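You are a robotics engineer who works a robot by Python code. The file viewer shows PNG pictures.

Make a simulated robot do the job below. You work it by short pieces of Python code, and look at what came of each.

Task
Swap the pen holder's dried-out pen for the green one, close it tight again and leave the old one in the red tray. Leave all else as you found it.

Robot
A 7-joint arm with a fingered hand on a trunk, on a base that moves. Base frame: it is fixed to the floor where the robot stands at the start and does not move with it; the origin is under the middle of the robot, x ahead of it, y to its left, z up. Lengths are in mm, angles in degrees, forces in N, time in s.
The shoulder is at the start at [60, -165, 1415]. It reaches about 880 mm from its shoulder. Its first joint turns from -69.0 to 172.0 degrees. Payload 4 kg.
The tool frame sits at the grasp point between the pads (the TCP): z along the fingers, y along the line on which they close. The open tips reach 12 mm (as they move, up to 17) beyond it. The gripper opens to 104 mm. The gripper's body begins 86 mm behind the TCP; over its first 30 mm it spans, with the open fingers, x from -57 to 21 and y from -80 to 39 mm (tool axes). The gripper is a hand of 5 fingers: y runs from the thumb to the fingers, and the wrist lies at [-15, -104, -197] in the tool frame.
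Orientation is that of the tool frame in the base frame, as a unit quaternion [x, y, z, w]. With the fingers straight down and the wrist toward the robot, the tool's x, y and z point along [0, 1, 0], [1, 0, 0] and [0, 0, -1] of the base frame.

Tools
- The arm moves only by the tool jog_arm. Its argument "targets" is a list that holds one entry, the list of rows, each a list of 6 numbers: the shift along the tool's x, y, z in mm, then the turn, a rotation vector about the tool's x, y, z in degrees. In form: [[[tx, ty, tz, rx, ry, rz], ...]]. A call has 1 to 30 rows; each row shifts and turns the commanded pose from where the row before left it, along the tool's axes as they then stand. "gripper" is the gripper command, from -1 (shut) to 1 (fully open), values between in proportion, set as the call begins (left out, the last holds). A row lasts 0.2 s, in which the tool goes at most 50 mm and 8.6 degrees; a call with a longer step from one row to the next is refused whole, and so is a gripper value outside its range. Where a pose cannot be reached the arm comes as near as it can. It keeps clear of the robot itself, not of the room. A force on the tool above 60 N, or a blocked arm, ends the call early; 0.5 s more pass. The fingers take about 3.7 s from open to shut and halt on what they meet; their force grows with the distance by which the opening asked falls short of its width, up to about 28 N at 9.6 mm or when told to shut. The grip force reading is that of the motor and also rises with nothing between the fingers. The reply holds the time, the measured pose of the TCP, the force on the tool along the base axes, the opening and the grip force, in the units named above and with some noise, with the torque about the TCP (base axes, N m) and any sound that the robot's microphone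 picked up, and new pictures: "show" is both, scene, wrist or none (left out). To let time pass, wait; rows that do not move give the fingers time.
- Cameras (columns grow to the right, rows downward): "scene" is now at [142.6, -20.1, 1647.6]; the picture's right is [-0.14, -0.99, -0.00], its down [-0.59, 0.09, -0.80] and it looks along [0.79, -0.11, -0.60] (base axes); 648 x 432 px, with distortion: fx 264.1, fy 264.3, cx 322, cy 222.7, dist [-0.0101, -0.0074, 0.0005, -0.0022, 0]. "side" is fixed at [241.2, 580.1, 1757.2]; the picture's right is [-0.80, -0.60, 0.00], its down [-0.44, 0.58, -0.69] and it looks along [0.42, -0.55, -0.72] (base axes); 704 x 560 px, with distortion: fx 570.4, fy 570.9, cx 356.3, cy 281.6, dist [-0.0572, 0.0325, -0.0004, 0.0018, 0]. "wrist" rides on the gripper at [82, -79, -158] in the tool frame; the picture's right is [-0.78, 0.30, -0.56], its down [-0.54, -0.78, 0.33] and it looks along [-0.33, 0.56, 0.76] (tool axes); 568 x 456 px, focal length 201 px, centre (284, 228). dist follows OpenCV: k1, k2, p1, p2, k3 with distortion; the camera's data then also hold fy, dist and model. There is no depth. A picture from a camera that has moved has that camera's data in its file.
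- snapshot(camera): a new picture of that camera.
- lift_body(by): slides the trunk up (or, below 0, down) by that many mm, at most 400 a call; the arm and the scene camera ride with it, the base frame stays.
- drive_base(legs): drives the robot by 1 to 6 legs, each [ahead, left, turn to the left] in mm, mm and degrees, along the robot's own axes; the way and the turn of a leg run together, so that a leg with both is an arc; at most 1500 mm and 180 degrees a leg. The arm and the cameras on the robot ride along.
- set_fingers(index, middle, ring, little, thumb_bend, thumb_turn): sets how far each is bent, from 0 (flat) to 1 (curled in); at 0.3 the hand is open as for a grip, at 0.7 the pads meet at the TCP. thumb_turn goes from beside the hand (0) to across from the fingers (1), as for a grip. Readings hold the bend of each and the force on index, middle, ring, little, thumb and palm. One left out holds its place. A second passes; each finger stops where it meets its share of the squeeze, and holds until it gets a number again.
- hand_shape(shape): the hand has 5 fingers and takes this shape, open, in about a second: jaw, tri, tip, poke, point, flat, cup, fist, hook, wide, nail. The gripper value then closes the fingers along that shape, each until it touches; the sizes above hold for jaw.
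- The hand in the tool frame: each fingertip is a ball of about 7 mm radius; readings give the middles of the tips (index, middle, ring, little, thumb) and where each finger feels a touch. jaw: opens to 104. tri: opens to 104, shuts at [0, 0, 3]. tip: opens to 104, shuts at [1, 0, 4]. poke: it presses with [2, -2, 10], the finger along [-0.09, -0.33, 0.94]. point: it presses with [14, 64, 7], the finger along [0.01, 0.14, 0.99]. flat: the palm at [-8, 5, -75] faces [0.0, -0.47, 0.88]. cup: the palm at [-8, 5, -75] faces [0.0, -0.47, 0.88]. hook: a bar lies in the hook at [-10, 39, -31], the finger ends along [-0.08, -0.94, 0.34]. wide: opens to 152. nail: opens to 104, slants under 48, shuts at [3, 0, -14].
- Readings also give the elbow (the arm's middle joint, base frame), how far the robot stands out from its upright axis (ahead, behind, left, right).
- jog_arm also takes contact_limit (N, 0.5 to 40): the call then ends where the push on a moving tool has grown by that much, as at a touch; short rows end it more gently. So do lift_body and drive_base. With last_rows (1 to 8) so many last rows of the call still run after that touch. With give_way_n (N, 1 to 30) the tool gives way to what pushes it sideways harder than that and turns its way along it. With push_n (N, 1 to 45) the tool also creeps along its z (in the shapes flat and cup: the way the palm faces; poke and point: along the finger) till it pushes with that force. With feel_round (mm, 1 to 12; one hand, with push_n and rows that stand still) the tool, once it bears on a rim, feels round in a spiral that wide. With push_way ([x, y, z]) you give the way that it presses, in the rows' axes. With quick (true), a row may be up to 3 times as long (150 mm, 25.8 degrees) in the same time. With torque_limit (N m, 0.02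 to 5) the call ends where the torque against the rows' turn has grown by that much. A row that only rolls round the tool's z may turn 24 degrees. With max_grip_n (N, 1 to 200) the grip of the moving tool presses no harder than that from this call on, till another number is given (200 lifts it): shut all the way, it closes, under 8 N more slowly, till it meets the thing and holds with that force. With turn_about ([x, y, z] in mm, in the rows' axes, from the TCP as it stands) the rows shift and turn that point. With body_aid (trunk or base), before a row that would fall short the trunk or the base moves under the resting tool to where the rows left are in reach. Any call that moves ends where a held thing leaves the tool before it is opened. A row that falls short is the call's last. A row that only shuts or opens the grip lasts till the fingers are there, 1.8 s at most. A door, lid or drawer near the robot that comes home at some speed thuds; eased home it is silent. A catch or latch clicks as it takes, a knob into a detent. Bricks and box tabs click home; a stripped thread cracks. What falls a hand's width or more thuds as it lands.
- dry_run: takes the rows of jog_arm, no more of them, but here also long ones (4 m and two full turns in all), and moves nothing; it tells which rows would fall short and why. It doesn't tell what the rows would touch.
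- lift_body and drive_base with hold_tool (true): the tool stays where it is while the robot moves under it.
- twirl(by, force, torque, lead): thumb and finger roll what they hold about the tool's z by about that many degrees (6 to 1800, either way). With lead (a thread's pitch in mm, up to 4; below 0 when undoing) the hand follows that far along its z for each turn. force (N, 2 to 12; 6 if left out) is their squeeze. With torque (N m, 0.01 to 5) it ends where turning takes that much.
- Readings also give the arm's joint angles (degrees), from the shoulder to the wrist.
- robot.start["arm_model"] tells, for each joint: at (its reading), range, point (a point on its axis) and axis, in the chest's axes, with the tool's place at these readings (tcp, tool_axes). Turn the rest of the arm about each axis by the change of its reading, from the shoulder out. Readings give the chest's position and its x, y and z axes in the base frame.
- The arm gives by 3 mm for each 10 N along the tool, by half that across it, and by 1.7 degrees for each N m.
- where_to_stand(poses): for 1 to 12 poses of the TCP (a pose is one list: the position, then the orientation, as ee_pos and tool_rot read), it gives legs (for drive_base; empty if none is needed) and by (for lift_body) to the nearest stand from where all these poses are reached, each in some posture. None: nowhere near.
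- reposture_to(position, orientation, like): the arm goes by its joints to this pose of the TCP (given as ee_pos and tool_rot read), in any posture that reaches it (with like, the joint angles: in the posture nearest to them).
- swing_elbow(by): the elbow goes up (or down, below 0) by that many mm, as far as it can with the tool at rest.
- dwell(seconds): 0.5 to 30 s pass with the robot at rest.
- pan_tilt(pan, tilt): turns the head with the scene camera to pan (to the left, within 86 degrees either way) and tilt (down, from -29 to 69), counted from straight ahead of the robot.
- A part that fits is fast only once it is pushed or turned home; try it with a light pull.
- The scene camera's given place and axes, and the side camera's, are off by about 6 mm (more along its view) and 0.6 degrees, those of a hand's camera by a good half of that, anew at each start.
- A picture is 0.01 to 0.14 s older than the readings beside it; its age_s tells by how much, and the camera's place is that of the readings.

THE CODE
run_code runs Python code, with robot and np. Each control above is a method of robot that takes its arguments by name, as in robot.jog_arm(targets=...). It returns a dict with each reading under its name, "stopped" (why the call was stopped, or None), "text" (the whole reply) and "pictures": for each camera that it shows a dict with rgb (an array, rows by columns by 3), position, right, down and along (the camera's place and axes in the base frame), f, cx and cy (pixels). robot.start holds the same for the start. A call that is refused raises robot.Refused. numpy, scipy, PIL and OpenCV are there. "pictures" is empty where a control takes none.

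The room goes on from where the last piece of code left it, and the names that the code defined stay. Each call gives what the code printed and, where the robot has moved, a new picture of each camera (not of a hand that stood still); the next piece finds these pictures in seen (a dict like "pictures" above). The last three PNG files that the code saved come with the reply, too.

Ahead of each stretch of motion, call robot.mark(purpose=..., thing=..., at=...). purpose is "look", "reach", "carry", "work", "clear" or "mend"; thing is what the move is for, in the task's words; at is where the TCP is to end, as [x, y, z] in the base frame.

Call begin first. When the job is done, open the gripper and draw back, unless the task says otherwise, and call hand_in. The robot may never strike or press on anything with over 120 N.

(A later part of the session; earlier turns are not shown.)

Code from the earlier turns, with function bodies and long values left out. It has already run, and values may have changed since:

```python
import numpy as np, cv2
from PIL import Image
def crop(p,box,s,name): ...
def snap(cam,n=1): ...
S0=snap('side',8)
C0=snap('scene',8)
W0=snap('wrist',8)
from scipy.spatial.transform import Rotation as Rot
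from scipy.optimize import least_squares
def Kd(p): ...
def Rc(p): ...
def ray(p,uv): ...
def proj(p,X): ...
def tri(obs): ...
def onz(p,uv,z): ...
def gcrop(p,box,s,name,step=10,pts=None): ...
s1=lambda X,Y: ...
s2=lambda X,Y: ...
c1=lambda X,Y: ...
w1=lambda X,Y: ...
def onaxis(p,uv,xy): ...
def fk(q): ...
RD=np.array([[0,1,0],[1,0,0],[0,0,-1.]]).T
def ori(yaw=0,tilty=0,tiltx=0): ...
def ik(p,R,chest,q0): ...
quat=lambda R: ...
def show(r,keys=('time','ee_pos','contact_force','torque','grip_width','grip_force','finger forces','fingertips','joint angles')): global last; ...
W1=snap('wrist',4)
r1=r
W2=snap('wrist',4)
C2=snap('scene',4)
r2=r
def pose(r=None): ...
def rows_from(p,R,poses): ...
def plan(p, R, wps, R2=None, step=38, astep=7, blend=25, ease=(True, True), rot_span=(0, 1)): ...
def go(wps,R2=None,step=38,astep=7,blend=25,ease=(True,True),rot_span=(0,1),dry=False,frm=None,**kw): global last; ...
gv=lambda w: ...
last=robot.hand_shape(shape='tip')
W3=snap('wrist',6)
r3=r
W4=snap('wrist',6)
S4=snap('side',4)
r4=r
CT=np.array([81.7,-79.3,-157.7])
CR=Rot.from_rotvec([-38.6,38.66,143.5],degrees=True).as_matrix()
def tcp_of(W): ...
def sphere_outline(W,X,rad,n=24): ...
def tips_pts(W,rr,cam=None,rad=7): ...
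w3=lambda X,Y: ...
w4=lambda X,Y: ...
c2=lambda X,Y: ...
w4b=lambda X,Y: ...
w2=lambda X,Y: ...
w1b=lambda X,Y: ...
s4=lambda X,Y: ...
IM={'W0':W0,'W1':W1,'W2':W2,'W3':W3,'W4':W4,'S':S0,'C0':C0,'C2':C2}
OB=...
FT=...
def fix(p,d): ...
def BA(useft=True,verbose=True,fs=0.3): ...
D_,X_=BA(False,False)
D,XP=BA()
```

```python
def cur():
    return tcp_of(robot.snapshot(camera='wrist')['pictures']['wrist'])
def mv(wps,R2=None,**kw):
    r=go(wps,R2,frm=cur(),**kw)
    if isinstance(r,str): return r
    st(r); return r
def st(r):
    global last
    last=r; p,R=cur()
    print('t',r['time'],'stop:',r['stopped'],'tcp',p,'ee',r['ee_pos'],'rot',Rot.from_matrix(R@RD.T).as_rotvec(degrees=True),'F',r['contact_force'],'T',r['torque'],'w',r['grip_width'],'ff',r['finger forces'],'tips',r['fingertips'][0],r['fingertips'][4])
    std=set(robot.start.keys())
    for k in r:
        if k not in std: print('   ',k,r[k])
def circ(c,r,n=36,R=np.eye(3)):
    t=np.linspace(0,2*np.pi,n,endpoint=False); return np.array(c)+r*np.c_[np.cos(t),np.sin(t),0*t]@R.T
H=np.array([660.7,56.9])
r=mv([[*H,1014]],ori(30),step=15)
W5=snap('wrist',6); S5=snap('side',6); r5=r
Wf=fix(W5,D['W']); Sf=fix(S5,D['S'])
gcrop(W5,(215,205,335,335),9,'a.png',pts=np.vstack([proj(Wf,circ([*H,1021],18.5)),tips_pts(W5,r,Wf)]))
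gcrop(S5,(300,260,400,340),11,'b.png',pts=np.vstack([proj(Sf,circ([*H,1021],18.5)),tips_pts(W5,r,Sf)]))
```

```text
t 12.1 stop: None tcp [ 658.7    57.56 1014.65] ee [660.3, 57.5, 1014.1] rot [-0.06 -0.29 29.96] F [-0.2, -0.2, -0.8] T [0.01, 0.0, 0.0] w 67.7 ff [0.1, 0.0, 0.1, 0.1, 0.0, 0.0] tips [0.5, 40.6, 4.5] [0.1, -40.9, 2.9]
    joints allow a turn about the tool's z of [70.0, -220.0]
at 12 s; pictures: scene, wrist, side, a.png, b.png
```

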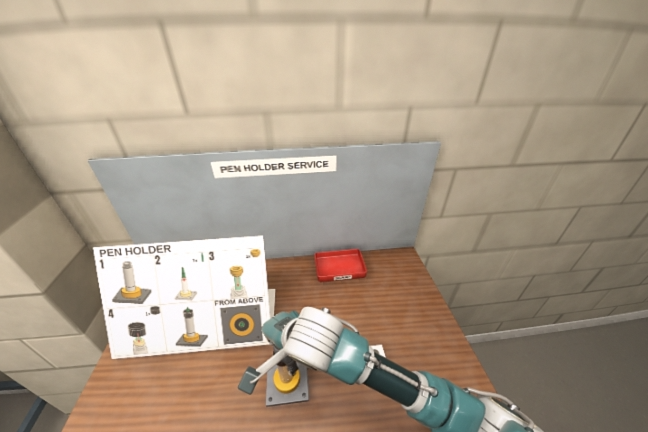

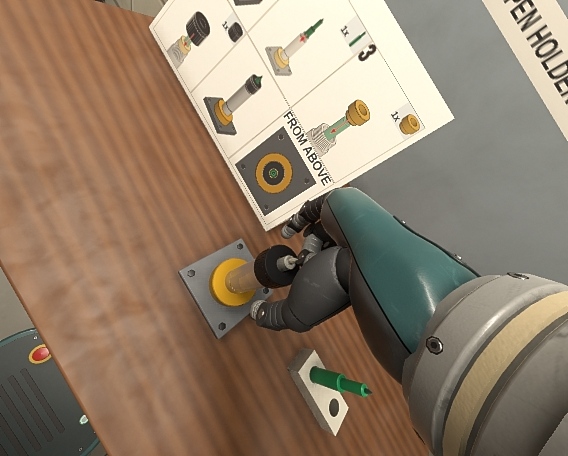

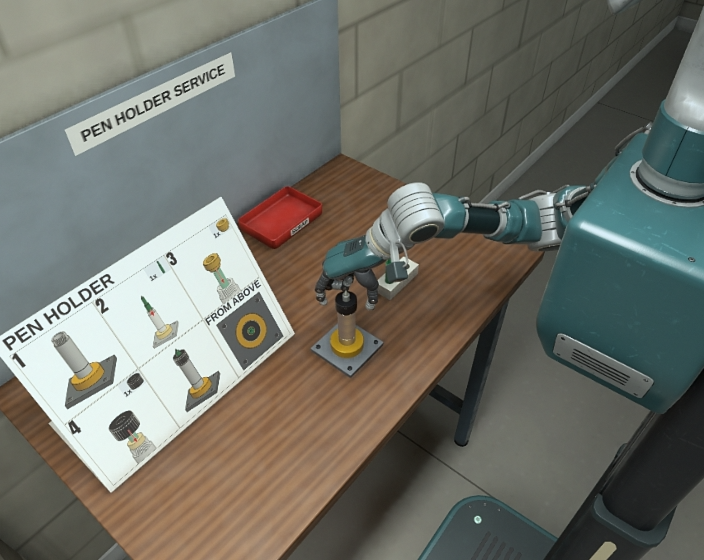

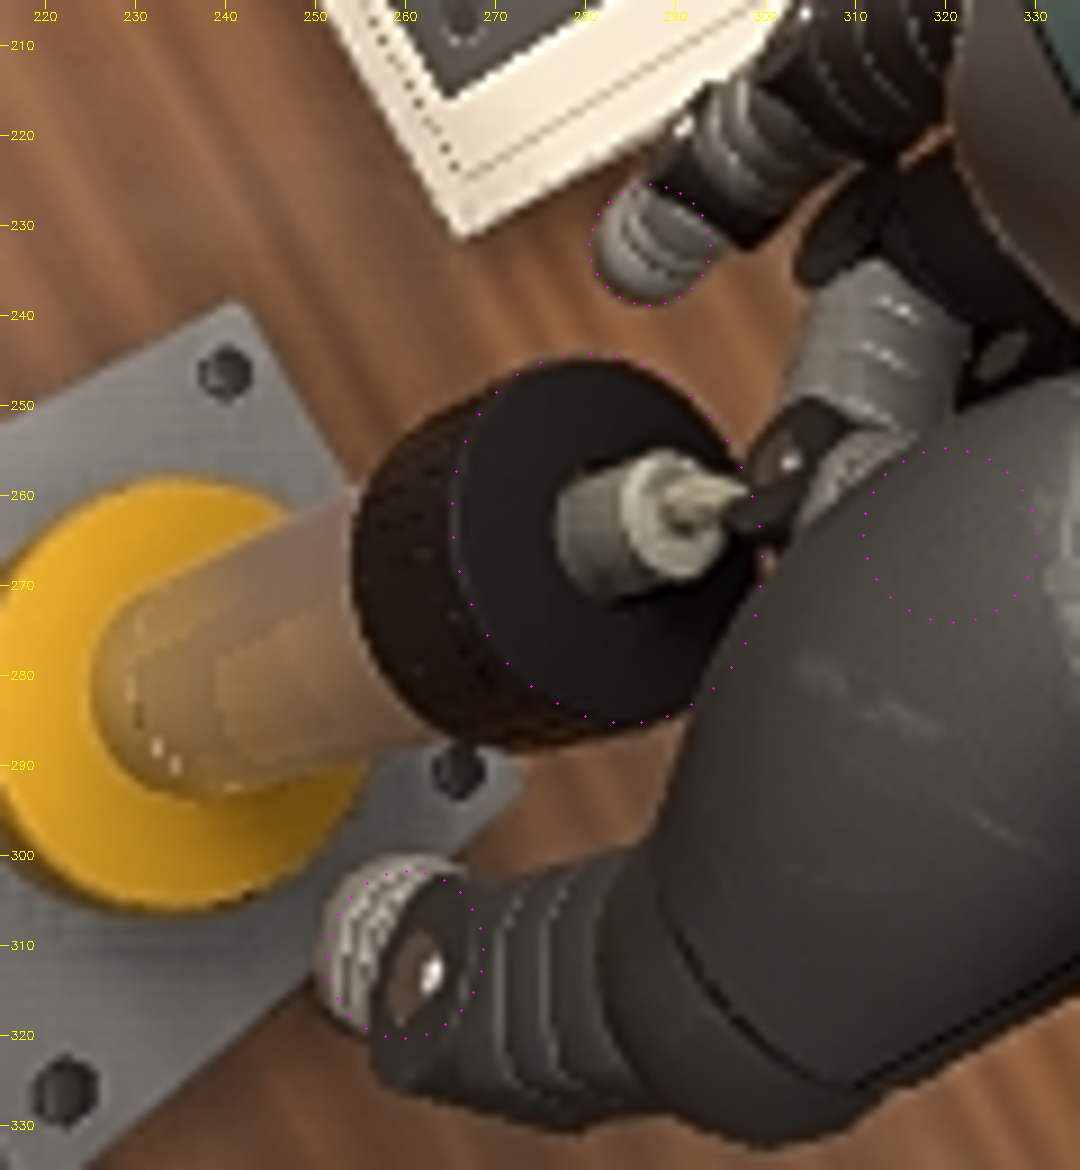

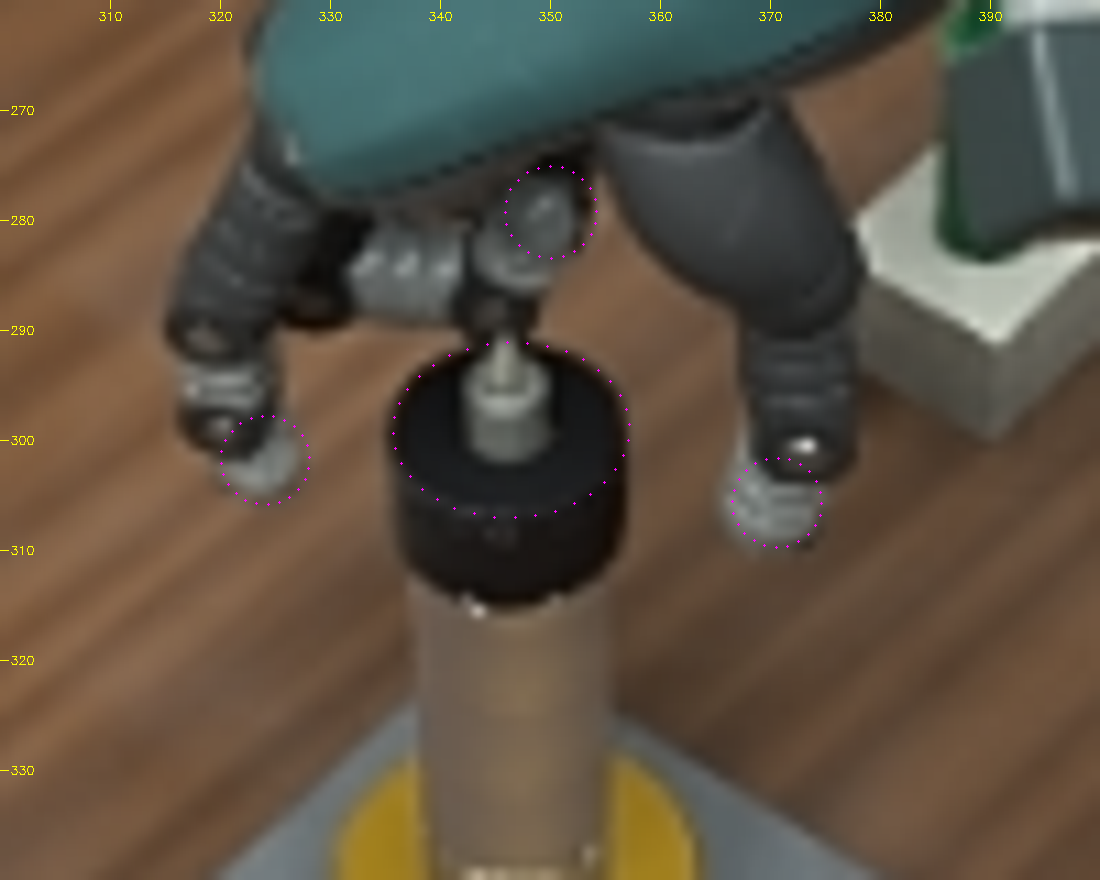

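```python
X,e=tri([(fix(W4,D['W']),(301.5,256.5)),(fix(S4,D['S']),(344.2,262.3))]); p,R=tcp_of(W4); print('knuckle',R.T@(X-p),e)
r=mv([[*H,1016]],ori(30),gripper=gv(46))
r=robot.jog_arm(targets=[[[0]*6]*3],gripper=-1,max_grip_n=10); st(r); print(r['text'])
W6=snap('wrist',6); S6=snap('side',6); r6=r
Wf=fix(W6,D['W']); Sf=fix(S6,D['S'])
gcrop(W6,(215,205,335,335),9,'a.png',pts=np.vstack([proj(Wf,circ([*H,1021],18.5)),tips_pts(W6,r,Wf)]))
gcrop(S6,(300,260,400,340),11,'b.png',pts=np.vstack([proj(Sf,circ([*H,1021],18.5)),tips_pts(W6,r,Sf)]))
```

```text
knuckle [ -0.73   1.59 -34.63] [array([ 0.7, -0.2]), array([0.1, 0.3])]
t 12.8 stop: None tcp [ 661.38   57.37 1016.22] ee [661.4, 58.8, 1016.2] rot [ 0.3   0.22 29.91] F [0.7, 0.4, 0.3] T [0.01, -0.01, 0.0] w 44.5 ff [0.1, 0.0, 0.0, 0.1, 0.0, 0.0] tips [0.8, 25.4, 4.2] [1.1, -26.2, 1.9]
    joints allow a turn about the tool's z of [70.0, -220.0]
t 14.5 stop: None tcp [ 661.37   57.66 1016.31] ee [661.5, 59.1, 1016.3] rot [ 0.33  0.15 29.95] F [0.4, 1.0, 0.0] T [0.0, -0.04, 0.05] w 29.5 ff [10.3, 0.0, 0.0, 0.1, 9.4, 0.1] tips [-0.3, 22.6, 3.8] [-0.7, -23.4, 2.6]
    mean force [0.21, 0.32, 0.35]
    touch [[-0.2, 17.2, 3.9], None, None, None, [0.5, -18.8, 3.2]]
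    joints allow a turn about the tool's z of [70.0, -220.0]
time: 14.5
ee_pos: [661.5, 59.1, 1016.3]
tool_rot: [0.5, 0.866, 0.001, -0.003]
contact_force: [0.4, 1.0, 0.0]
mean force: [0.21, 0.32, 0.35]
torque: [0.0, -0.04, 0.05]
grip_width: 29.5
grip_force: 9.9
shape: tip
bend: [0.58, 0.99, 1.0, 1.0, 0.58, 1.0]
finger forces: [10.3, 0.0, 0.0, 0.1, 9.4, 0.1]
fingertips: [[-0.3, 22.6, 3.8], [-9.4, -4.3, -55.8], [-24.3, -7.3, -62.7], [-35.7, -7.7, -69.1], [-0.7, -23.4, 2.6]]
touch: [[-0.2, 17.2, 3.9], -, -, -, [0.5, -18.8, 3.2]]
joint angles: [29.1, 25.4, -50.4, 122.1, 22.7, -84.6, 31.6]
elbow: [444.0, -265.5, 1086.8]
joints allow a turn about the tool's z of: [70.0, -220.0]
trunk travel left (down, up): [-850.0, 60.0]
robot x, y, heading: [216.1, 27.3, 0.0]
stands out: [496.0, 240.0, 240.0, 374.0]
chest position: [220.7, 25.5, 1355.3]
chest axes: [[1.0, 0.0, -0.002], [0.0, 1.0, 0.0016], [0.002, -0.0016, 1.0]]
head pan, tilt: [-8.3, 36.7]
at 14 s; pictures: scene, wrist, side, a.png, b.png
```

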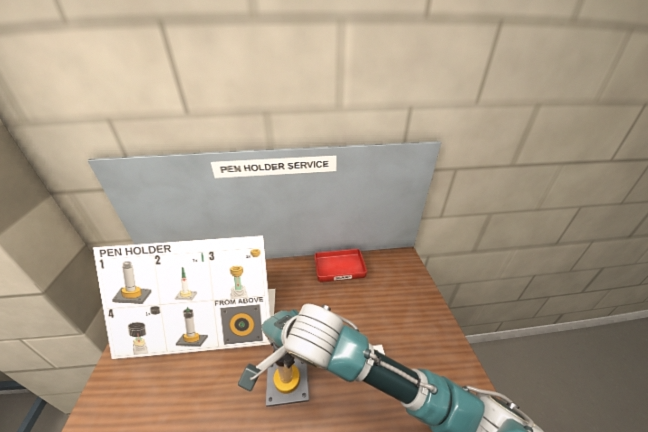

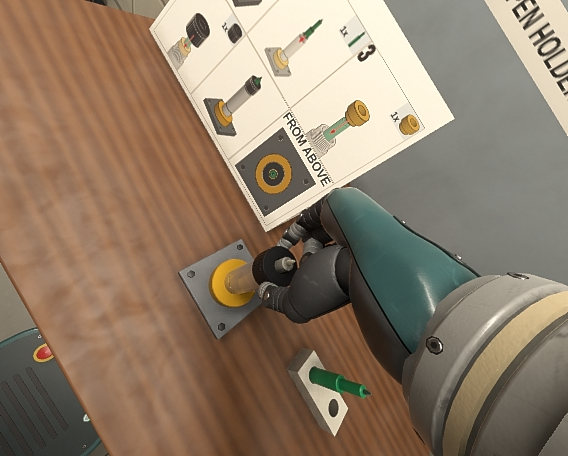

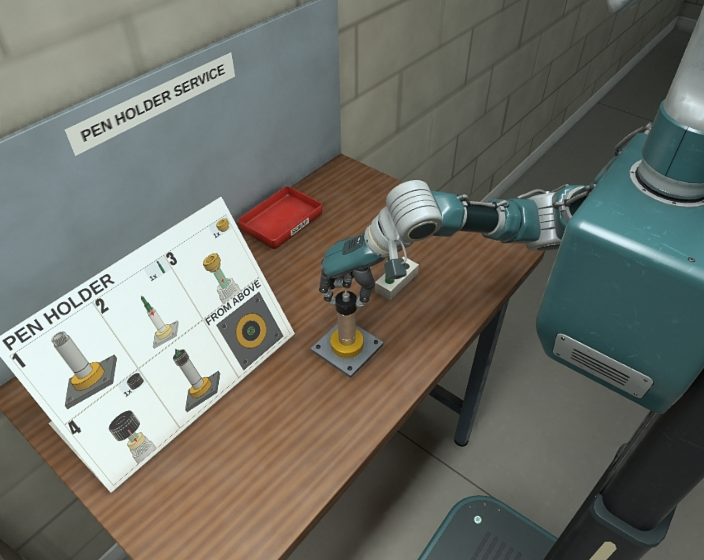

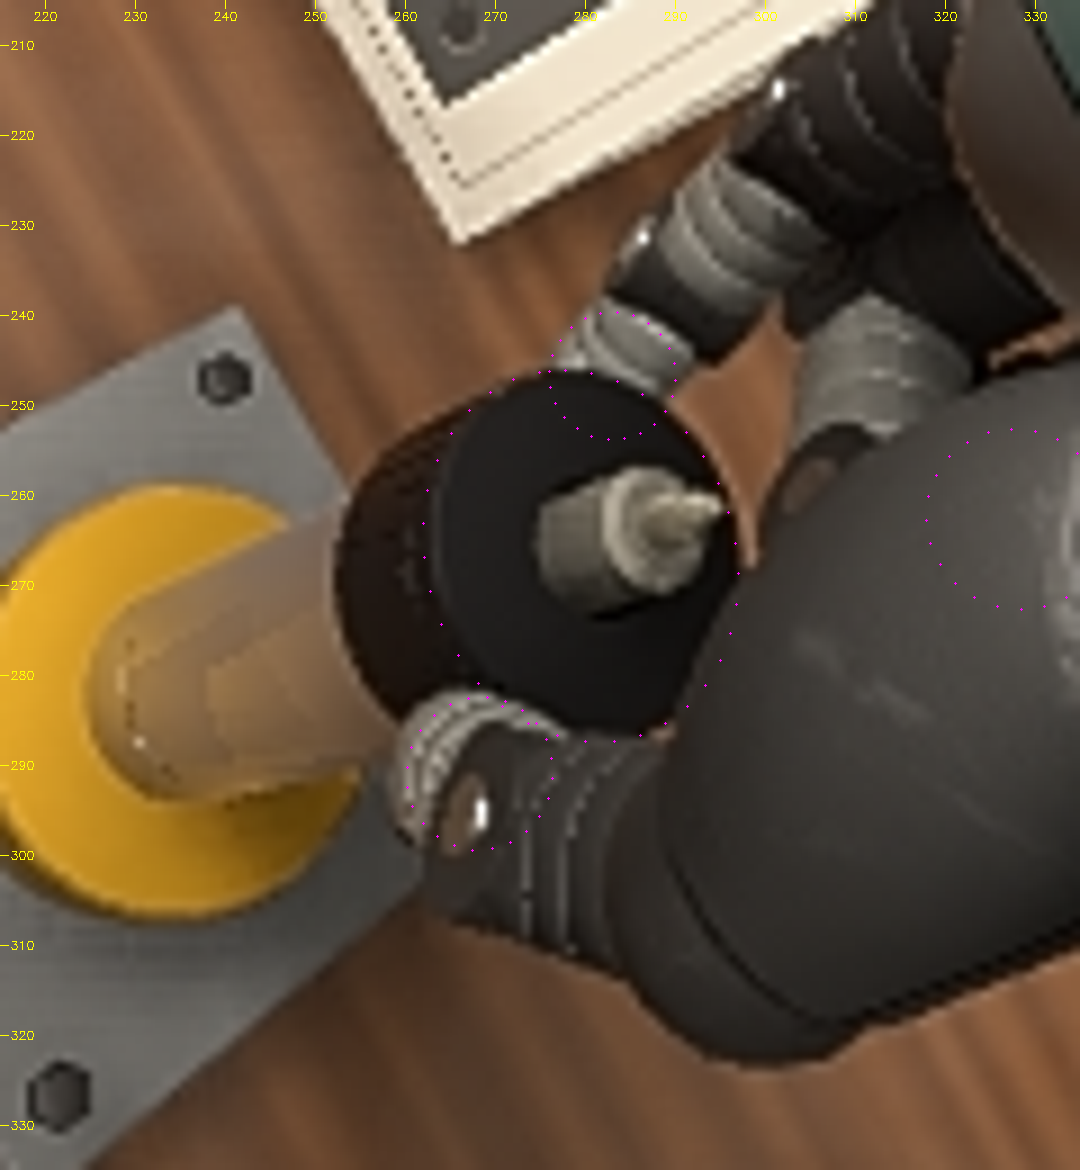

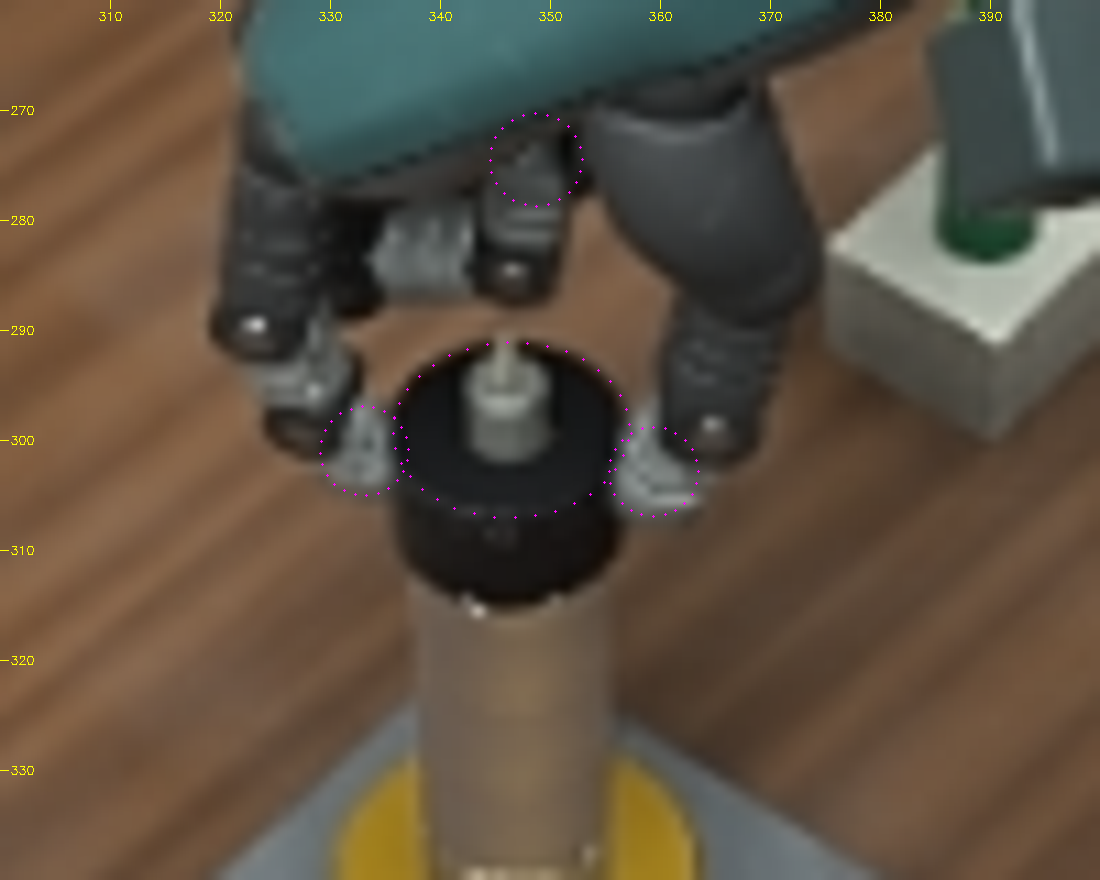

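```python
robot.mark(purpose='work',thing="pen holder's cap",at=[661,57,1028])
r=robot.twirl(by=-360,force=10,torque=0.9,lead=-3); st(r); print(r['text'])
def look(extra=None,boxw=(215,205,335,335),boxs=(300,255,400,345),n=6,tips=True):
    W=snap('wrist',n); S=snap('side',n); Wf=fix(W,D['W']); Sf=fix(S,D['S'])
    def P_(c):
        a=[tips_pts(W,last,c)] if tips else []
        if extra is not None: a.append(proj(c,extra))
        return np.vstack(a) if a else None
    gcrop(W,boxw,1080//(boxw[2]-boxw[0]),'a.png',pts=P_(Wf)); gcrop(S,boxs,1000//(boxs[2]-boxs[0]),'b.png',pts=P_(Sf))
    return W,S
W7,S7=look(circ([*H,1021],18)); r7=r
```

```text
t 37.6 stop: None tcp [ 659.45   56.25 1018.69] ee [660.6, 56.9, 1017.6] rot [   0.3     0.48 -149.71] F [0.1, 0.0, 0.5] T [-0.01, -0.03, 0.02] w 38.3 ff [0.1, 0.0, 0.0, 0.0, 0.0, 0.1] tips [0.0, 27.7, 4.8] [0.0, -27.8, 3.0]
    mean force [-0.59, -0.18, 0.2]
    fingers rolled -360.0
    strokes 3
time: 37.6
ee_pos: [660.6, 56.9, 1017.6]
tool_rot: [0.868, -0.496, -0.001, -0.003]
contact_force: [0.1, 0.0, 0.5]
mean force: [-0.59, -0.18, 0.2]
torque: [-0.01, -0.03, 0.02]
grip_width: 38.3
grip_force: 0.2
shape: tip
bend: [0.54, 0.94, 0.97, 0.97, 0.55, 1.0]
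finger forces: [0.1, 0.0, 0.0, 0.0, 0.0, 0.1]
fingertips: [[0.0, 27.7, 4.8], [-9.0, -4.3, -47.5], [-25.3, -8.5, -57.9], [-37.5, -6.5, -64.3], [0.0, -27.8, 3.0]]
joint angles: [73.9, 8.2, -90.4, 75.6, 98.5, -112.1, -138.9]
elbow: [603.3, -165.2, 1260.3]
trunk travel left (down, up): [-848.0, 62.0]
robot x, y, heading: [216.1, 27.3, 0.0]
stands out: [582.0, 240.0, 240.0, 258.0]
chest position: [222.2, 28.9, 1353.1]
chest axes: [[1.0, -0.0001, -0.003], [0.0001, 1.0, 0.001], [0.003, -0.001, 1.0]]
head pan, tilt: [-8.3, 36.7]
fingers rolled: -360.0
strokes: 3
at 38 s; pictures: scene, wrist, side, a.png, b.png
```

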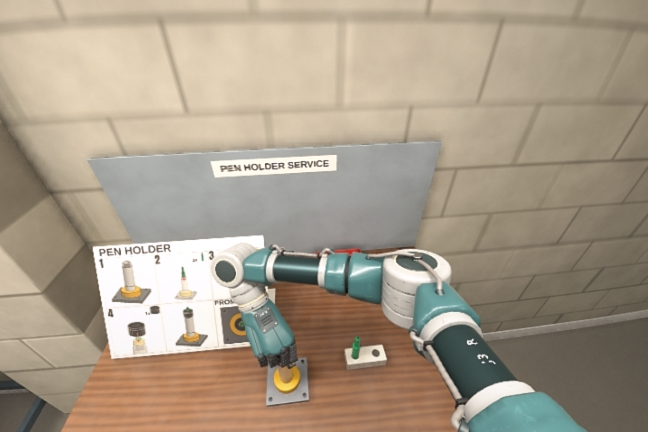

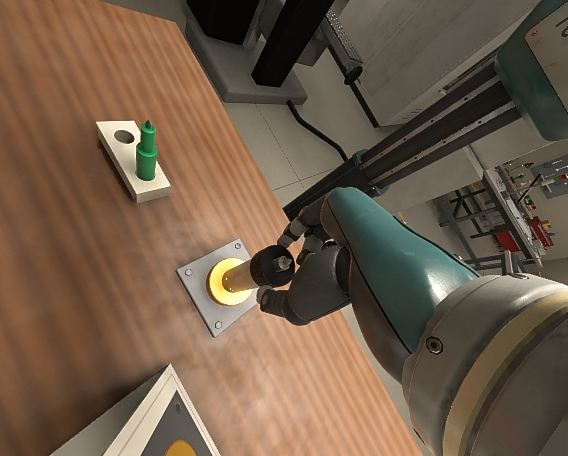

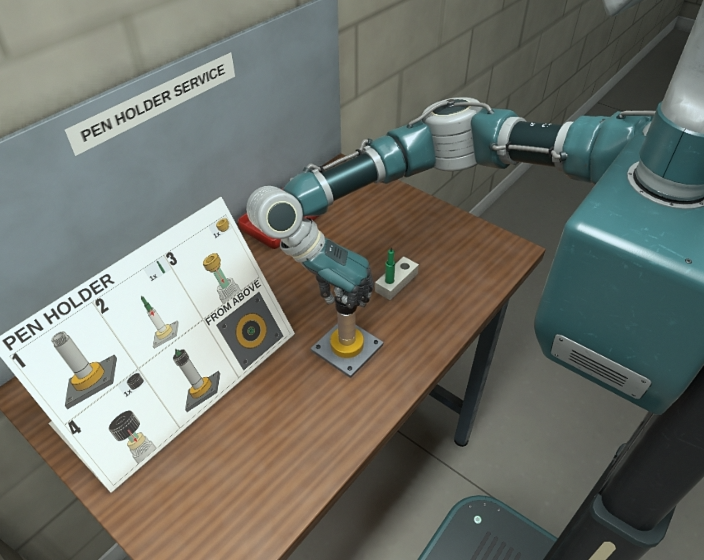

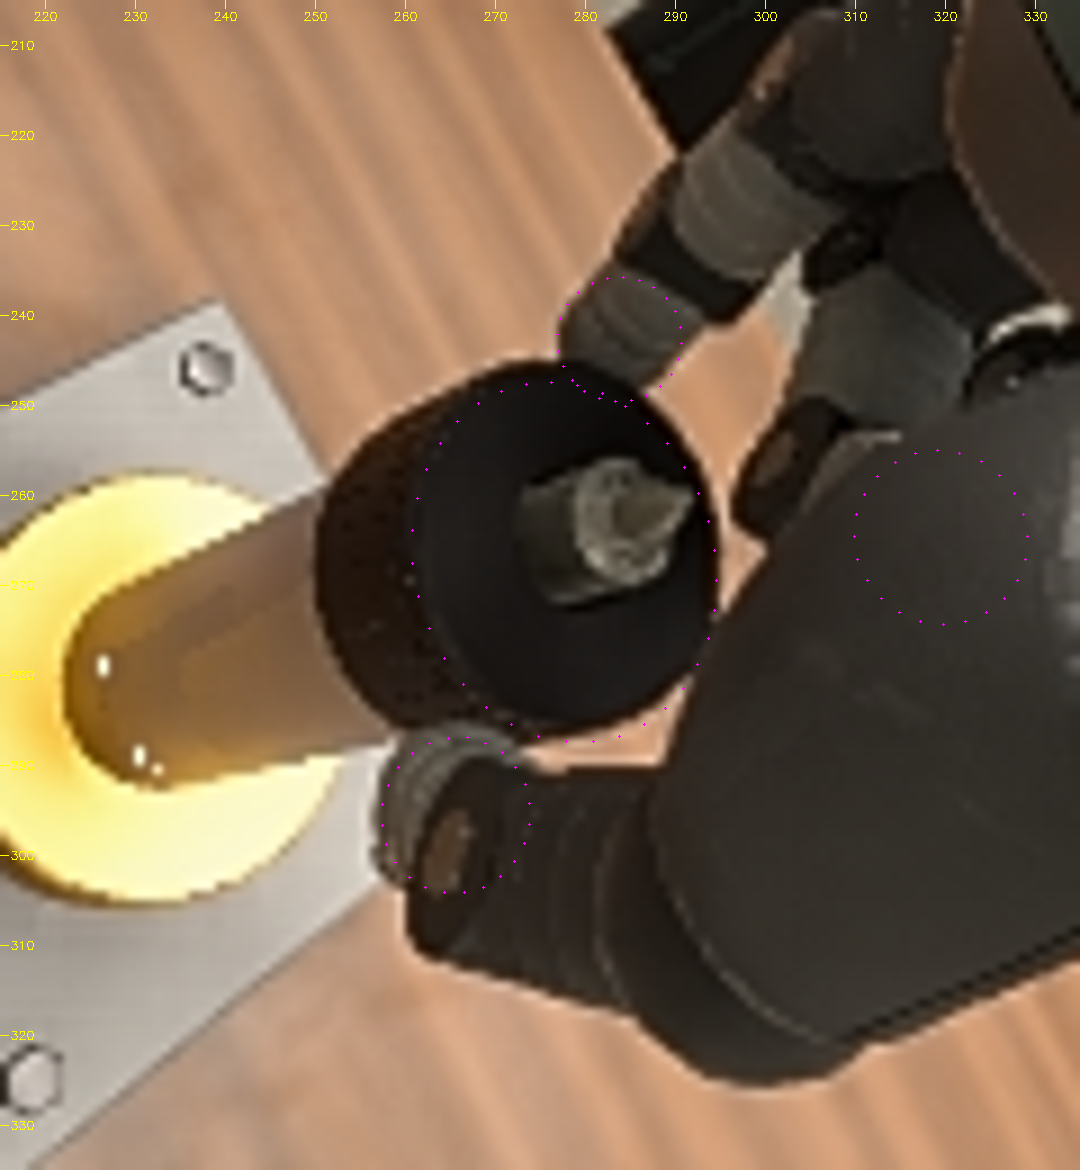

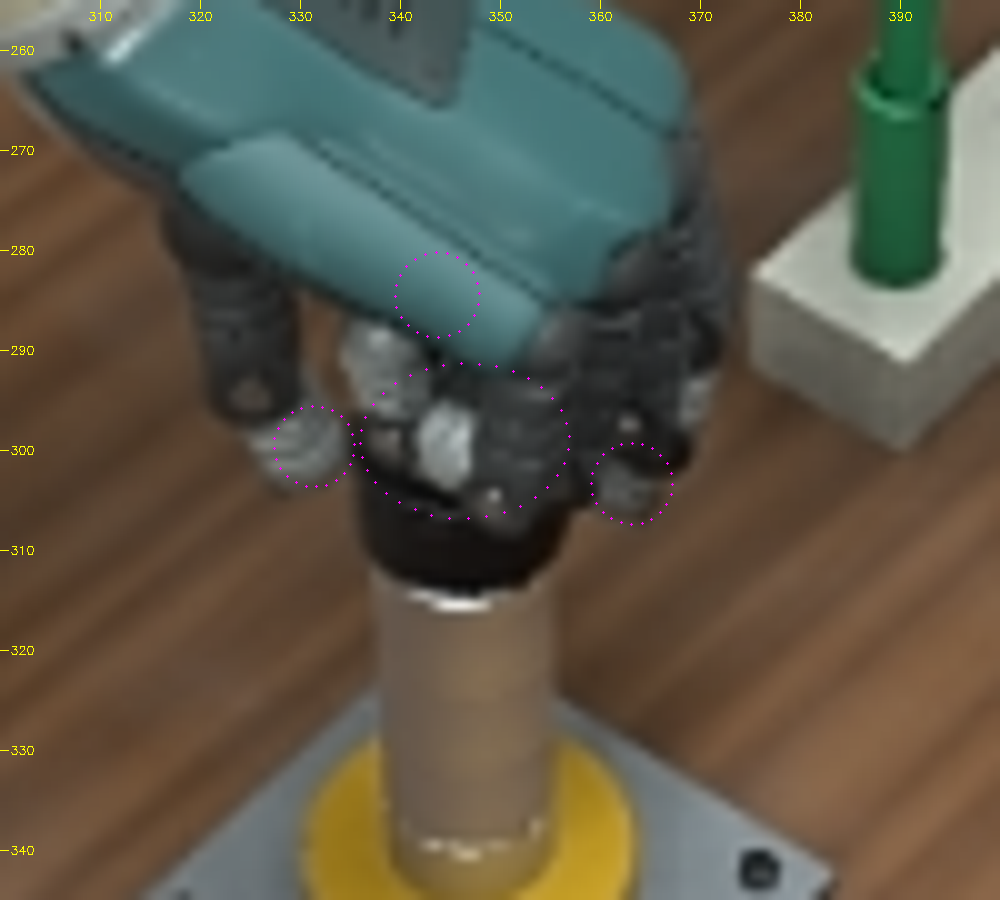

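```python
d=np.abs(S7['f32']/S7['f32'][350:500,0:300].mean()-S0['f32']/S0['f32'][350:500,0:300].mean()).mean(2)
Image.fromarray(np.clip(d*600,0,255).astype(np.uint8)).save('c.png')
gcrop(W7,(85,110,185,210),10,'a.png'); gcrop(W7,(150,230,300,380),7,'b.png')
```

```text
at 38 s; pictures: c.png, a.png, b.png
```

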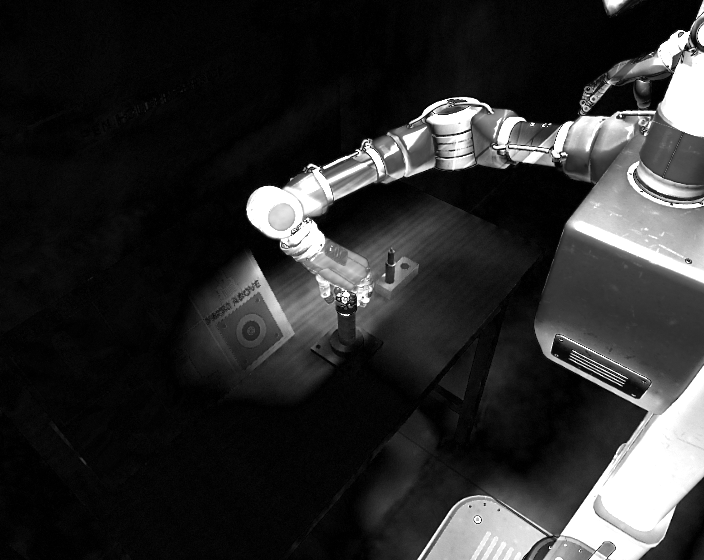

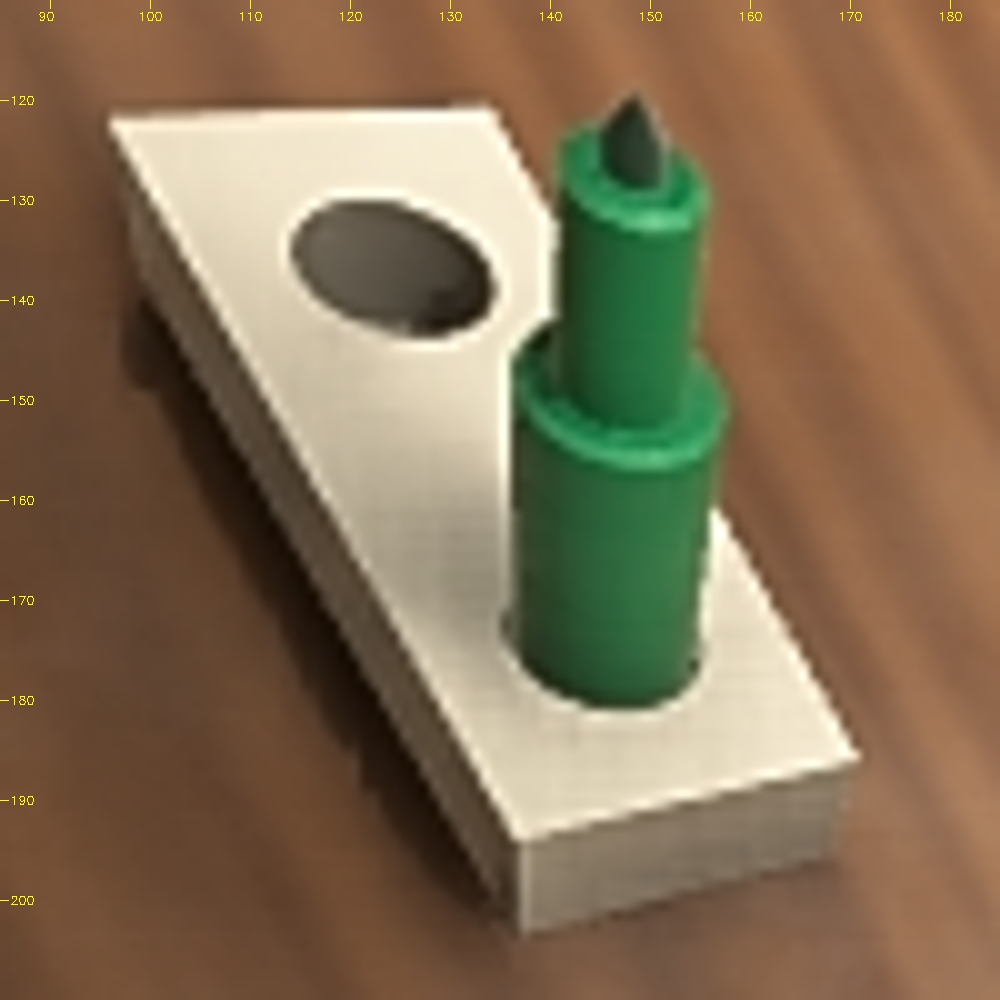

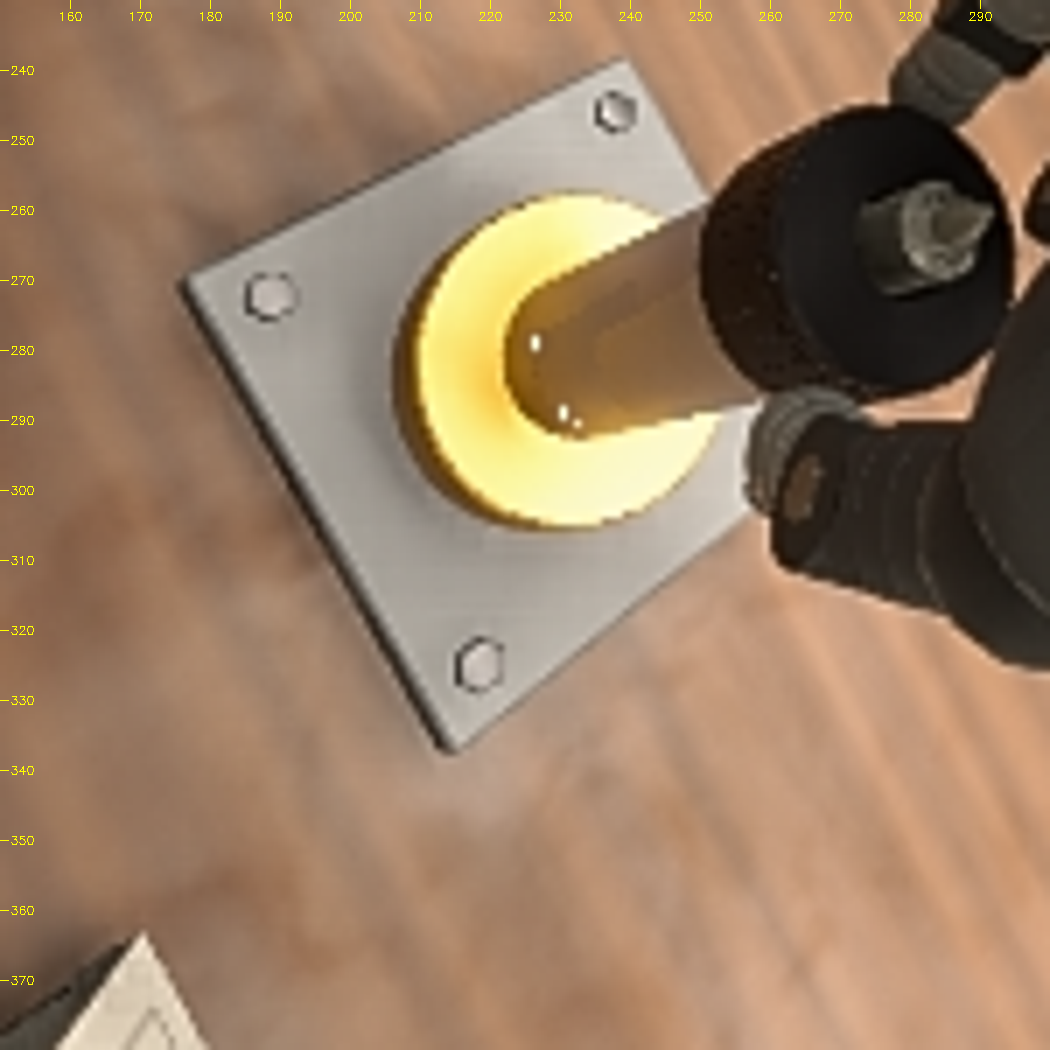

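```python
w7a=lambda X,Y:(85+X/10,110+Y/10); w7b=lambda X,Y:(150+X/7,230+Y/7); wl=lambda X,Y:(215+X/9,205+Y/9)
IM.update(W5=W5,W6=W6,W7=W7)
OB['gtip']['W7']=w7a(637,90); OB['gneck']['W7']=w7a(633,174); OB['hole2']['W7']=w7a(394,268)
OB['kFR']['W7']=w7a(105,117); OB['kNR']['W7']=w7a(491,106); OB['kNL']['W7']=w7a(862,757); OB['kFL']['W7']=w7a(520,840)
OB['bNR']['W7']=w7b(615,111); OB['bFR']['W7']=w7b(271,295); OB['bFL']['W7']=w7b(480,664); OB['cardBR']['W7']=w7b(143,931)
OB['oldneck']['W7']=wl(626,521); OB['oldtip']['W7']=wl(700,490)
OB['oldneck']['W5']=wl(674,514); OB['oldtip']['W5']=wl(752,491); OB['bFL']['W5']=wl(226,372); OB['bFR']['W5']=wl(459,771); OB['bNR']['W5']=wl(66,1091); OB['cardBR']['W5']=wl(463,241)
OB['oldneck']['W6']=wl(655,528); OB['oldtip']['W6']=wl(730,504); OB['bFL']['W6']=wl(225,379); OB['bNR']['W6']=wl(60,1096); OB['cardBR']['W6']=wl(459,246)
for n in OB: OB[n].pop('W1',None)
EE=[(W,rr) for W,rr in ((W0,robot.start),(W1,r1),(W2,r2),(W3,r3),(W4,r4),(W5,r5),(W6,r6),(W7,r7))]
A=np.array([tcp_of(W)[1].T@(W['position']-rr['ee_pos']) for W,rr in EE]); print(A,A.mean(0))
print(np.array([Rot.from_matrix(pose(rr)[1].T@Rc(W)).as_rotvec(degrees=True) for W,rr in EE]).mean(0))
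D,XP=BA()
```

```text
[[  80.92  -81.25 -156.25]
 [  81.21  -77.94 -156.97]
 [  81.67  -80.05 -158.39]
 [  82.53  -80.07 -156.66]
 [  80.29  -79.82 -157.51]
 [  82.55  -80.65 -158.26]
 [  80.52  -80.14 -157.72]
 [  81.67  -77.99 -158.8 ]] [  81.42  -79.74 -157.57]
[-38.62  38.61 143.55]
oldtip [ 660.36   55.67 1043.78] S:0.3,-0.2 W3:0.0,0.8 W4:-0.5,-0.4 W7:0.0,-0.1 W5:0.7,-0.6 W6:-0.2,0.2
oldneck [ 660.46   56.16 1031.51] S:-0.1,-0.2 W3:0.3,0.4 W4:-0.2,0.2 C2:0.1,0.1 W7:0.2,-0.1 W5:0.4,-0.6 W6:-0.6,-0.1
captop [ 659.27   56.38 1022.11] S:0.3,0.1 W3:0.1,-0.0 W4:-0.0,-0.1
yel [659.11  56.52 907.99] S:0.3,-0.1 W3:0.3,-0.0 W4:-0.3,-0.2
gtip [ 684.71 -117.42 1000.85] S:0.2,-0.4 W0:-0.0,-0.7 W4:-0.3,0.5 W3:-0.1,0.1 W7:-0.4,0.3
gneck [ 684.46 -117.03  990.45] S:0.1,0.1 W0:0.0,-0.2 W4:0.0,0.2 W3:0.6,0.3 C2:-0.0,-0.2 W7:0.1,0.5
hole2 [ 682.84 -171.14  908.48] S:-0.0,0.1 C0:-0.2,0.1 W0:0.5,-0.2 W2:-0.2,-0.1 W3:0.6,0.3 W4:-0.2,-0.1 C2:0.1,0.2 W7:0.0,0.1
bNR [620.31  18.67 892.67] S:-0.0,0.2 C0:-0.1,-0.3 W3:0.6,0.4 W4:-0.2,0.2 C2:-0.1,0.1 W7:0.4,0.0 W5:0.3,-0.6 W6:-0.2,0.1
bNL [622.88  96.38 893.36] S:-0.1,-0.1 C0:-0.0,-0.3 W3:0.2,0.2 W4:-0.5,-0.1 C2:-0.1,-0.1
bFL [700.74  93.48 891.91] S:-0.2,0.2 C0:0.1,0.0 W4:-0.1,0.1 C2:0.2,-0.0 W7:0.1,0.0 W5:0.6,-0.2 W6:-0.2,0.1
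bFR [697.67  16.16 892.36] C0:0.1,0.1 W0:0.3,-0.0 W3:0.2,0.4 C2:-0.1,0.2 W7:0.5,0.0 W5:0.2,-0.5
kNR [ 662.25 -193.97  908.16] S:-0.2,0.1 C0:-0.2,0.2 W0:-0.0,0.1 W2:-0.3,0.2 W4:-0.1,0.1 C2:-0.0,-0.0 W7:-0.7,-0.1
kNL [665.31 -93.51 908.68] S:0.0,0.2 C0:0.4,0.2 W0:-0.1,-0.4 W3:0.4,0.0 W4:-0.1,0.0 C2:0.5,0.0 W7:0.0,0.3
kFR [ 702.04 -194.96  908.21] S:-0.0,-0.1 C0:-0.7,-0.2 W0:0.2,-0.2 W2:-0.2,0.3 W4:-0.6,0.3 C2:-0.1,-0.1 W7:-0.3,-0.0
kFL [704.88 -94.53 909.59] S:-0.5,0.0 W3:0.4,0.1 W4:-0.2,-0.0 C2:0.1,0.1 W7:0.1,-0.1
cardBR [760.83  92.64 886.19] S:0.3,-0.1 W3:-0.3,0.2 W4:-0.2,-0.2 C2:0.0,-0.1 W7:-0.2,-0.1 W5:0.1,-0.4 W6:-0.1,-0.1
ft W4 [-0.08 -0.82]
ft W4 [ 0.6  -1.03]
ft W2 [-0.26  0.08]
ft W2 [-0.   -0.59]
ft W2 [ 0.61 -1.14]
ft S [-0.65  0.33]
ft S [-0.95  0.6 ]
[[ 5.29 -0.16  5.98 -0.28 -0.13  0.25 -0.29]
 [ 2.68 -3.34  7.8   0.12 -0.12 -0.04  0.12]
 [ 5.34  1.83  6.81 -0.02 -0.27  0.36  0.15]] 62.973028334463656
at 38 s; pictures: none, as the robot has not moved
```

```python
r=robot.twirl(by=-1440,force=8,torque=0.9,lead=-2); st(r); print(r['text'])
W8,S8=look(circ([*H,1021],18)); r8=r
```

```text
t 104.5 stop: None tcp [ 659.52   56.2  1024.21] ee [661.6, 56.1, 1023.3] rot [  -0.3     1.14 -129.71] F [-0.3, 0.2, 0.9] T [-0.01, 0.01, -0.02] w 41.0 ff [0.0, 0.0, 0.0, 0.1, 0.1, 0.0] tips [-0.7, 28.0, 4.1] [0.9, -29.1, 3.7]
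    mean force [0.16, -0.22, -0.35]
    fingers rolled -920.0
    strokes 6
time: 104.5
ee_pos: [661.6, 56.1, 1023.3]
tool_rot: [0.941, -0.339, -0.008, -0.003]
contact_force: [-0.3, 0.2, 0.9]
mean force: [0.16, -0.22, -0.35]
torque: [-0.01, 0.01, -0.02]
grip_width: 41.0
grip_force: 0.2
shape: tip
bend: [0.53, 0.93, 0.97, 0.97, 0.54, 1.0]
finger forces: [0.0, 0.0, 0.0, 0.1, 0.1, 0.0]
fingertips: [[-0.7, 28.0, 4.1], [-7.6, -3.5, -47.9], [-24.7, -6.3, -58.2], [-36.4, -8.5, -63.6], [0.9, -29.1, 3.7]]
joint angles: [76.2, 6.1, -94.3, 78.4, 93.5, -115.2, -154.4]
elbow: [609.7, -151.6, 1273.5]
trunk travel left (down, up): [-850.0, 60.0]
robot x, y, heading: [216.1, 27.3, 0.0]
stands out: [554.0, 240.0, 240.0, 246.0]
chest position: [222.2, 27.2, 1356.0]
chest axes: [[1.0, -0.0001, -0.003], [0.0001, 1.0, 0.0009], [0.003, -0.0009, 1.0]]
head pan, tilt: [-8.3, 36.7]
fingers rolled: -920.0
strokes: 6
at 105 s; pictures: scene, wrist, side, a.png, b.png
```

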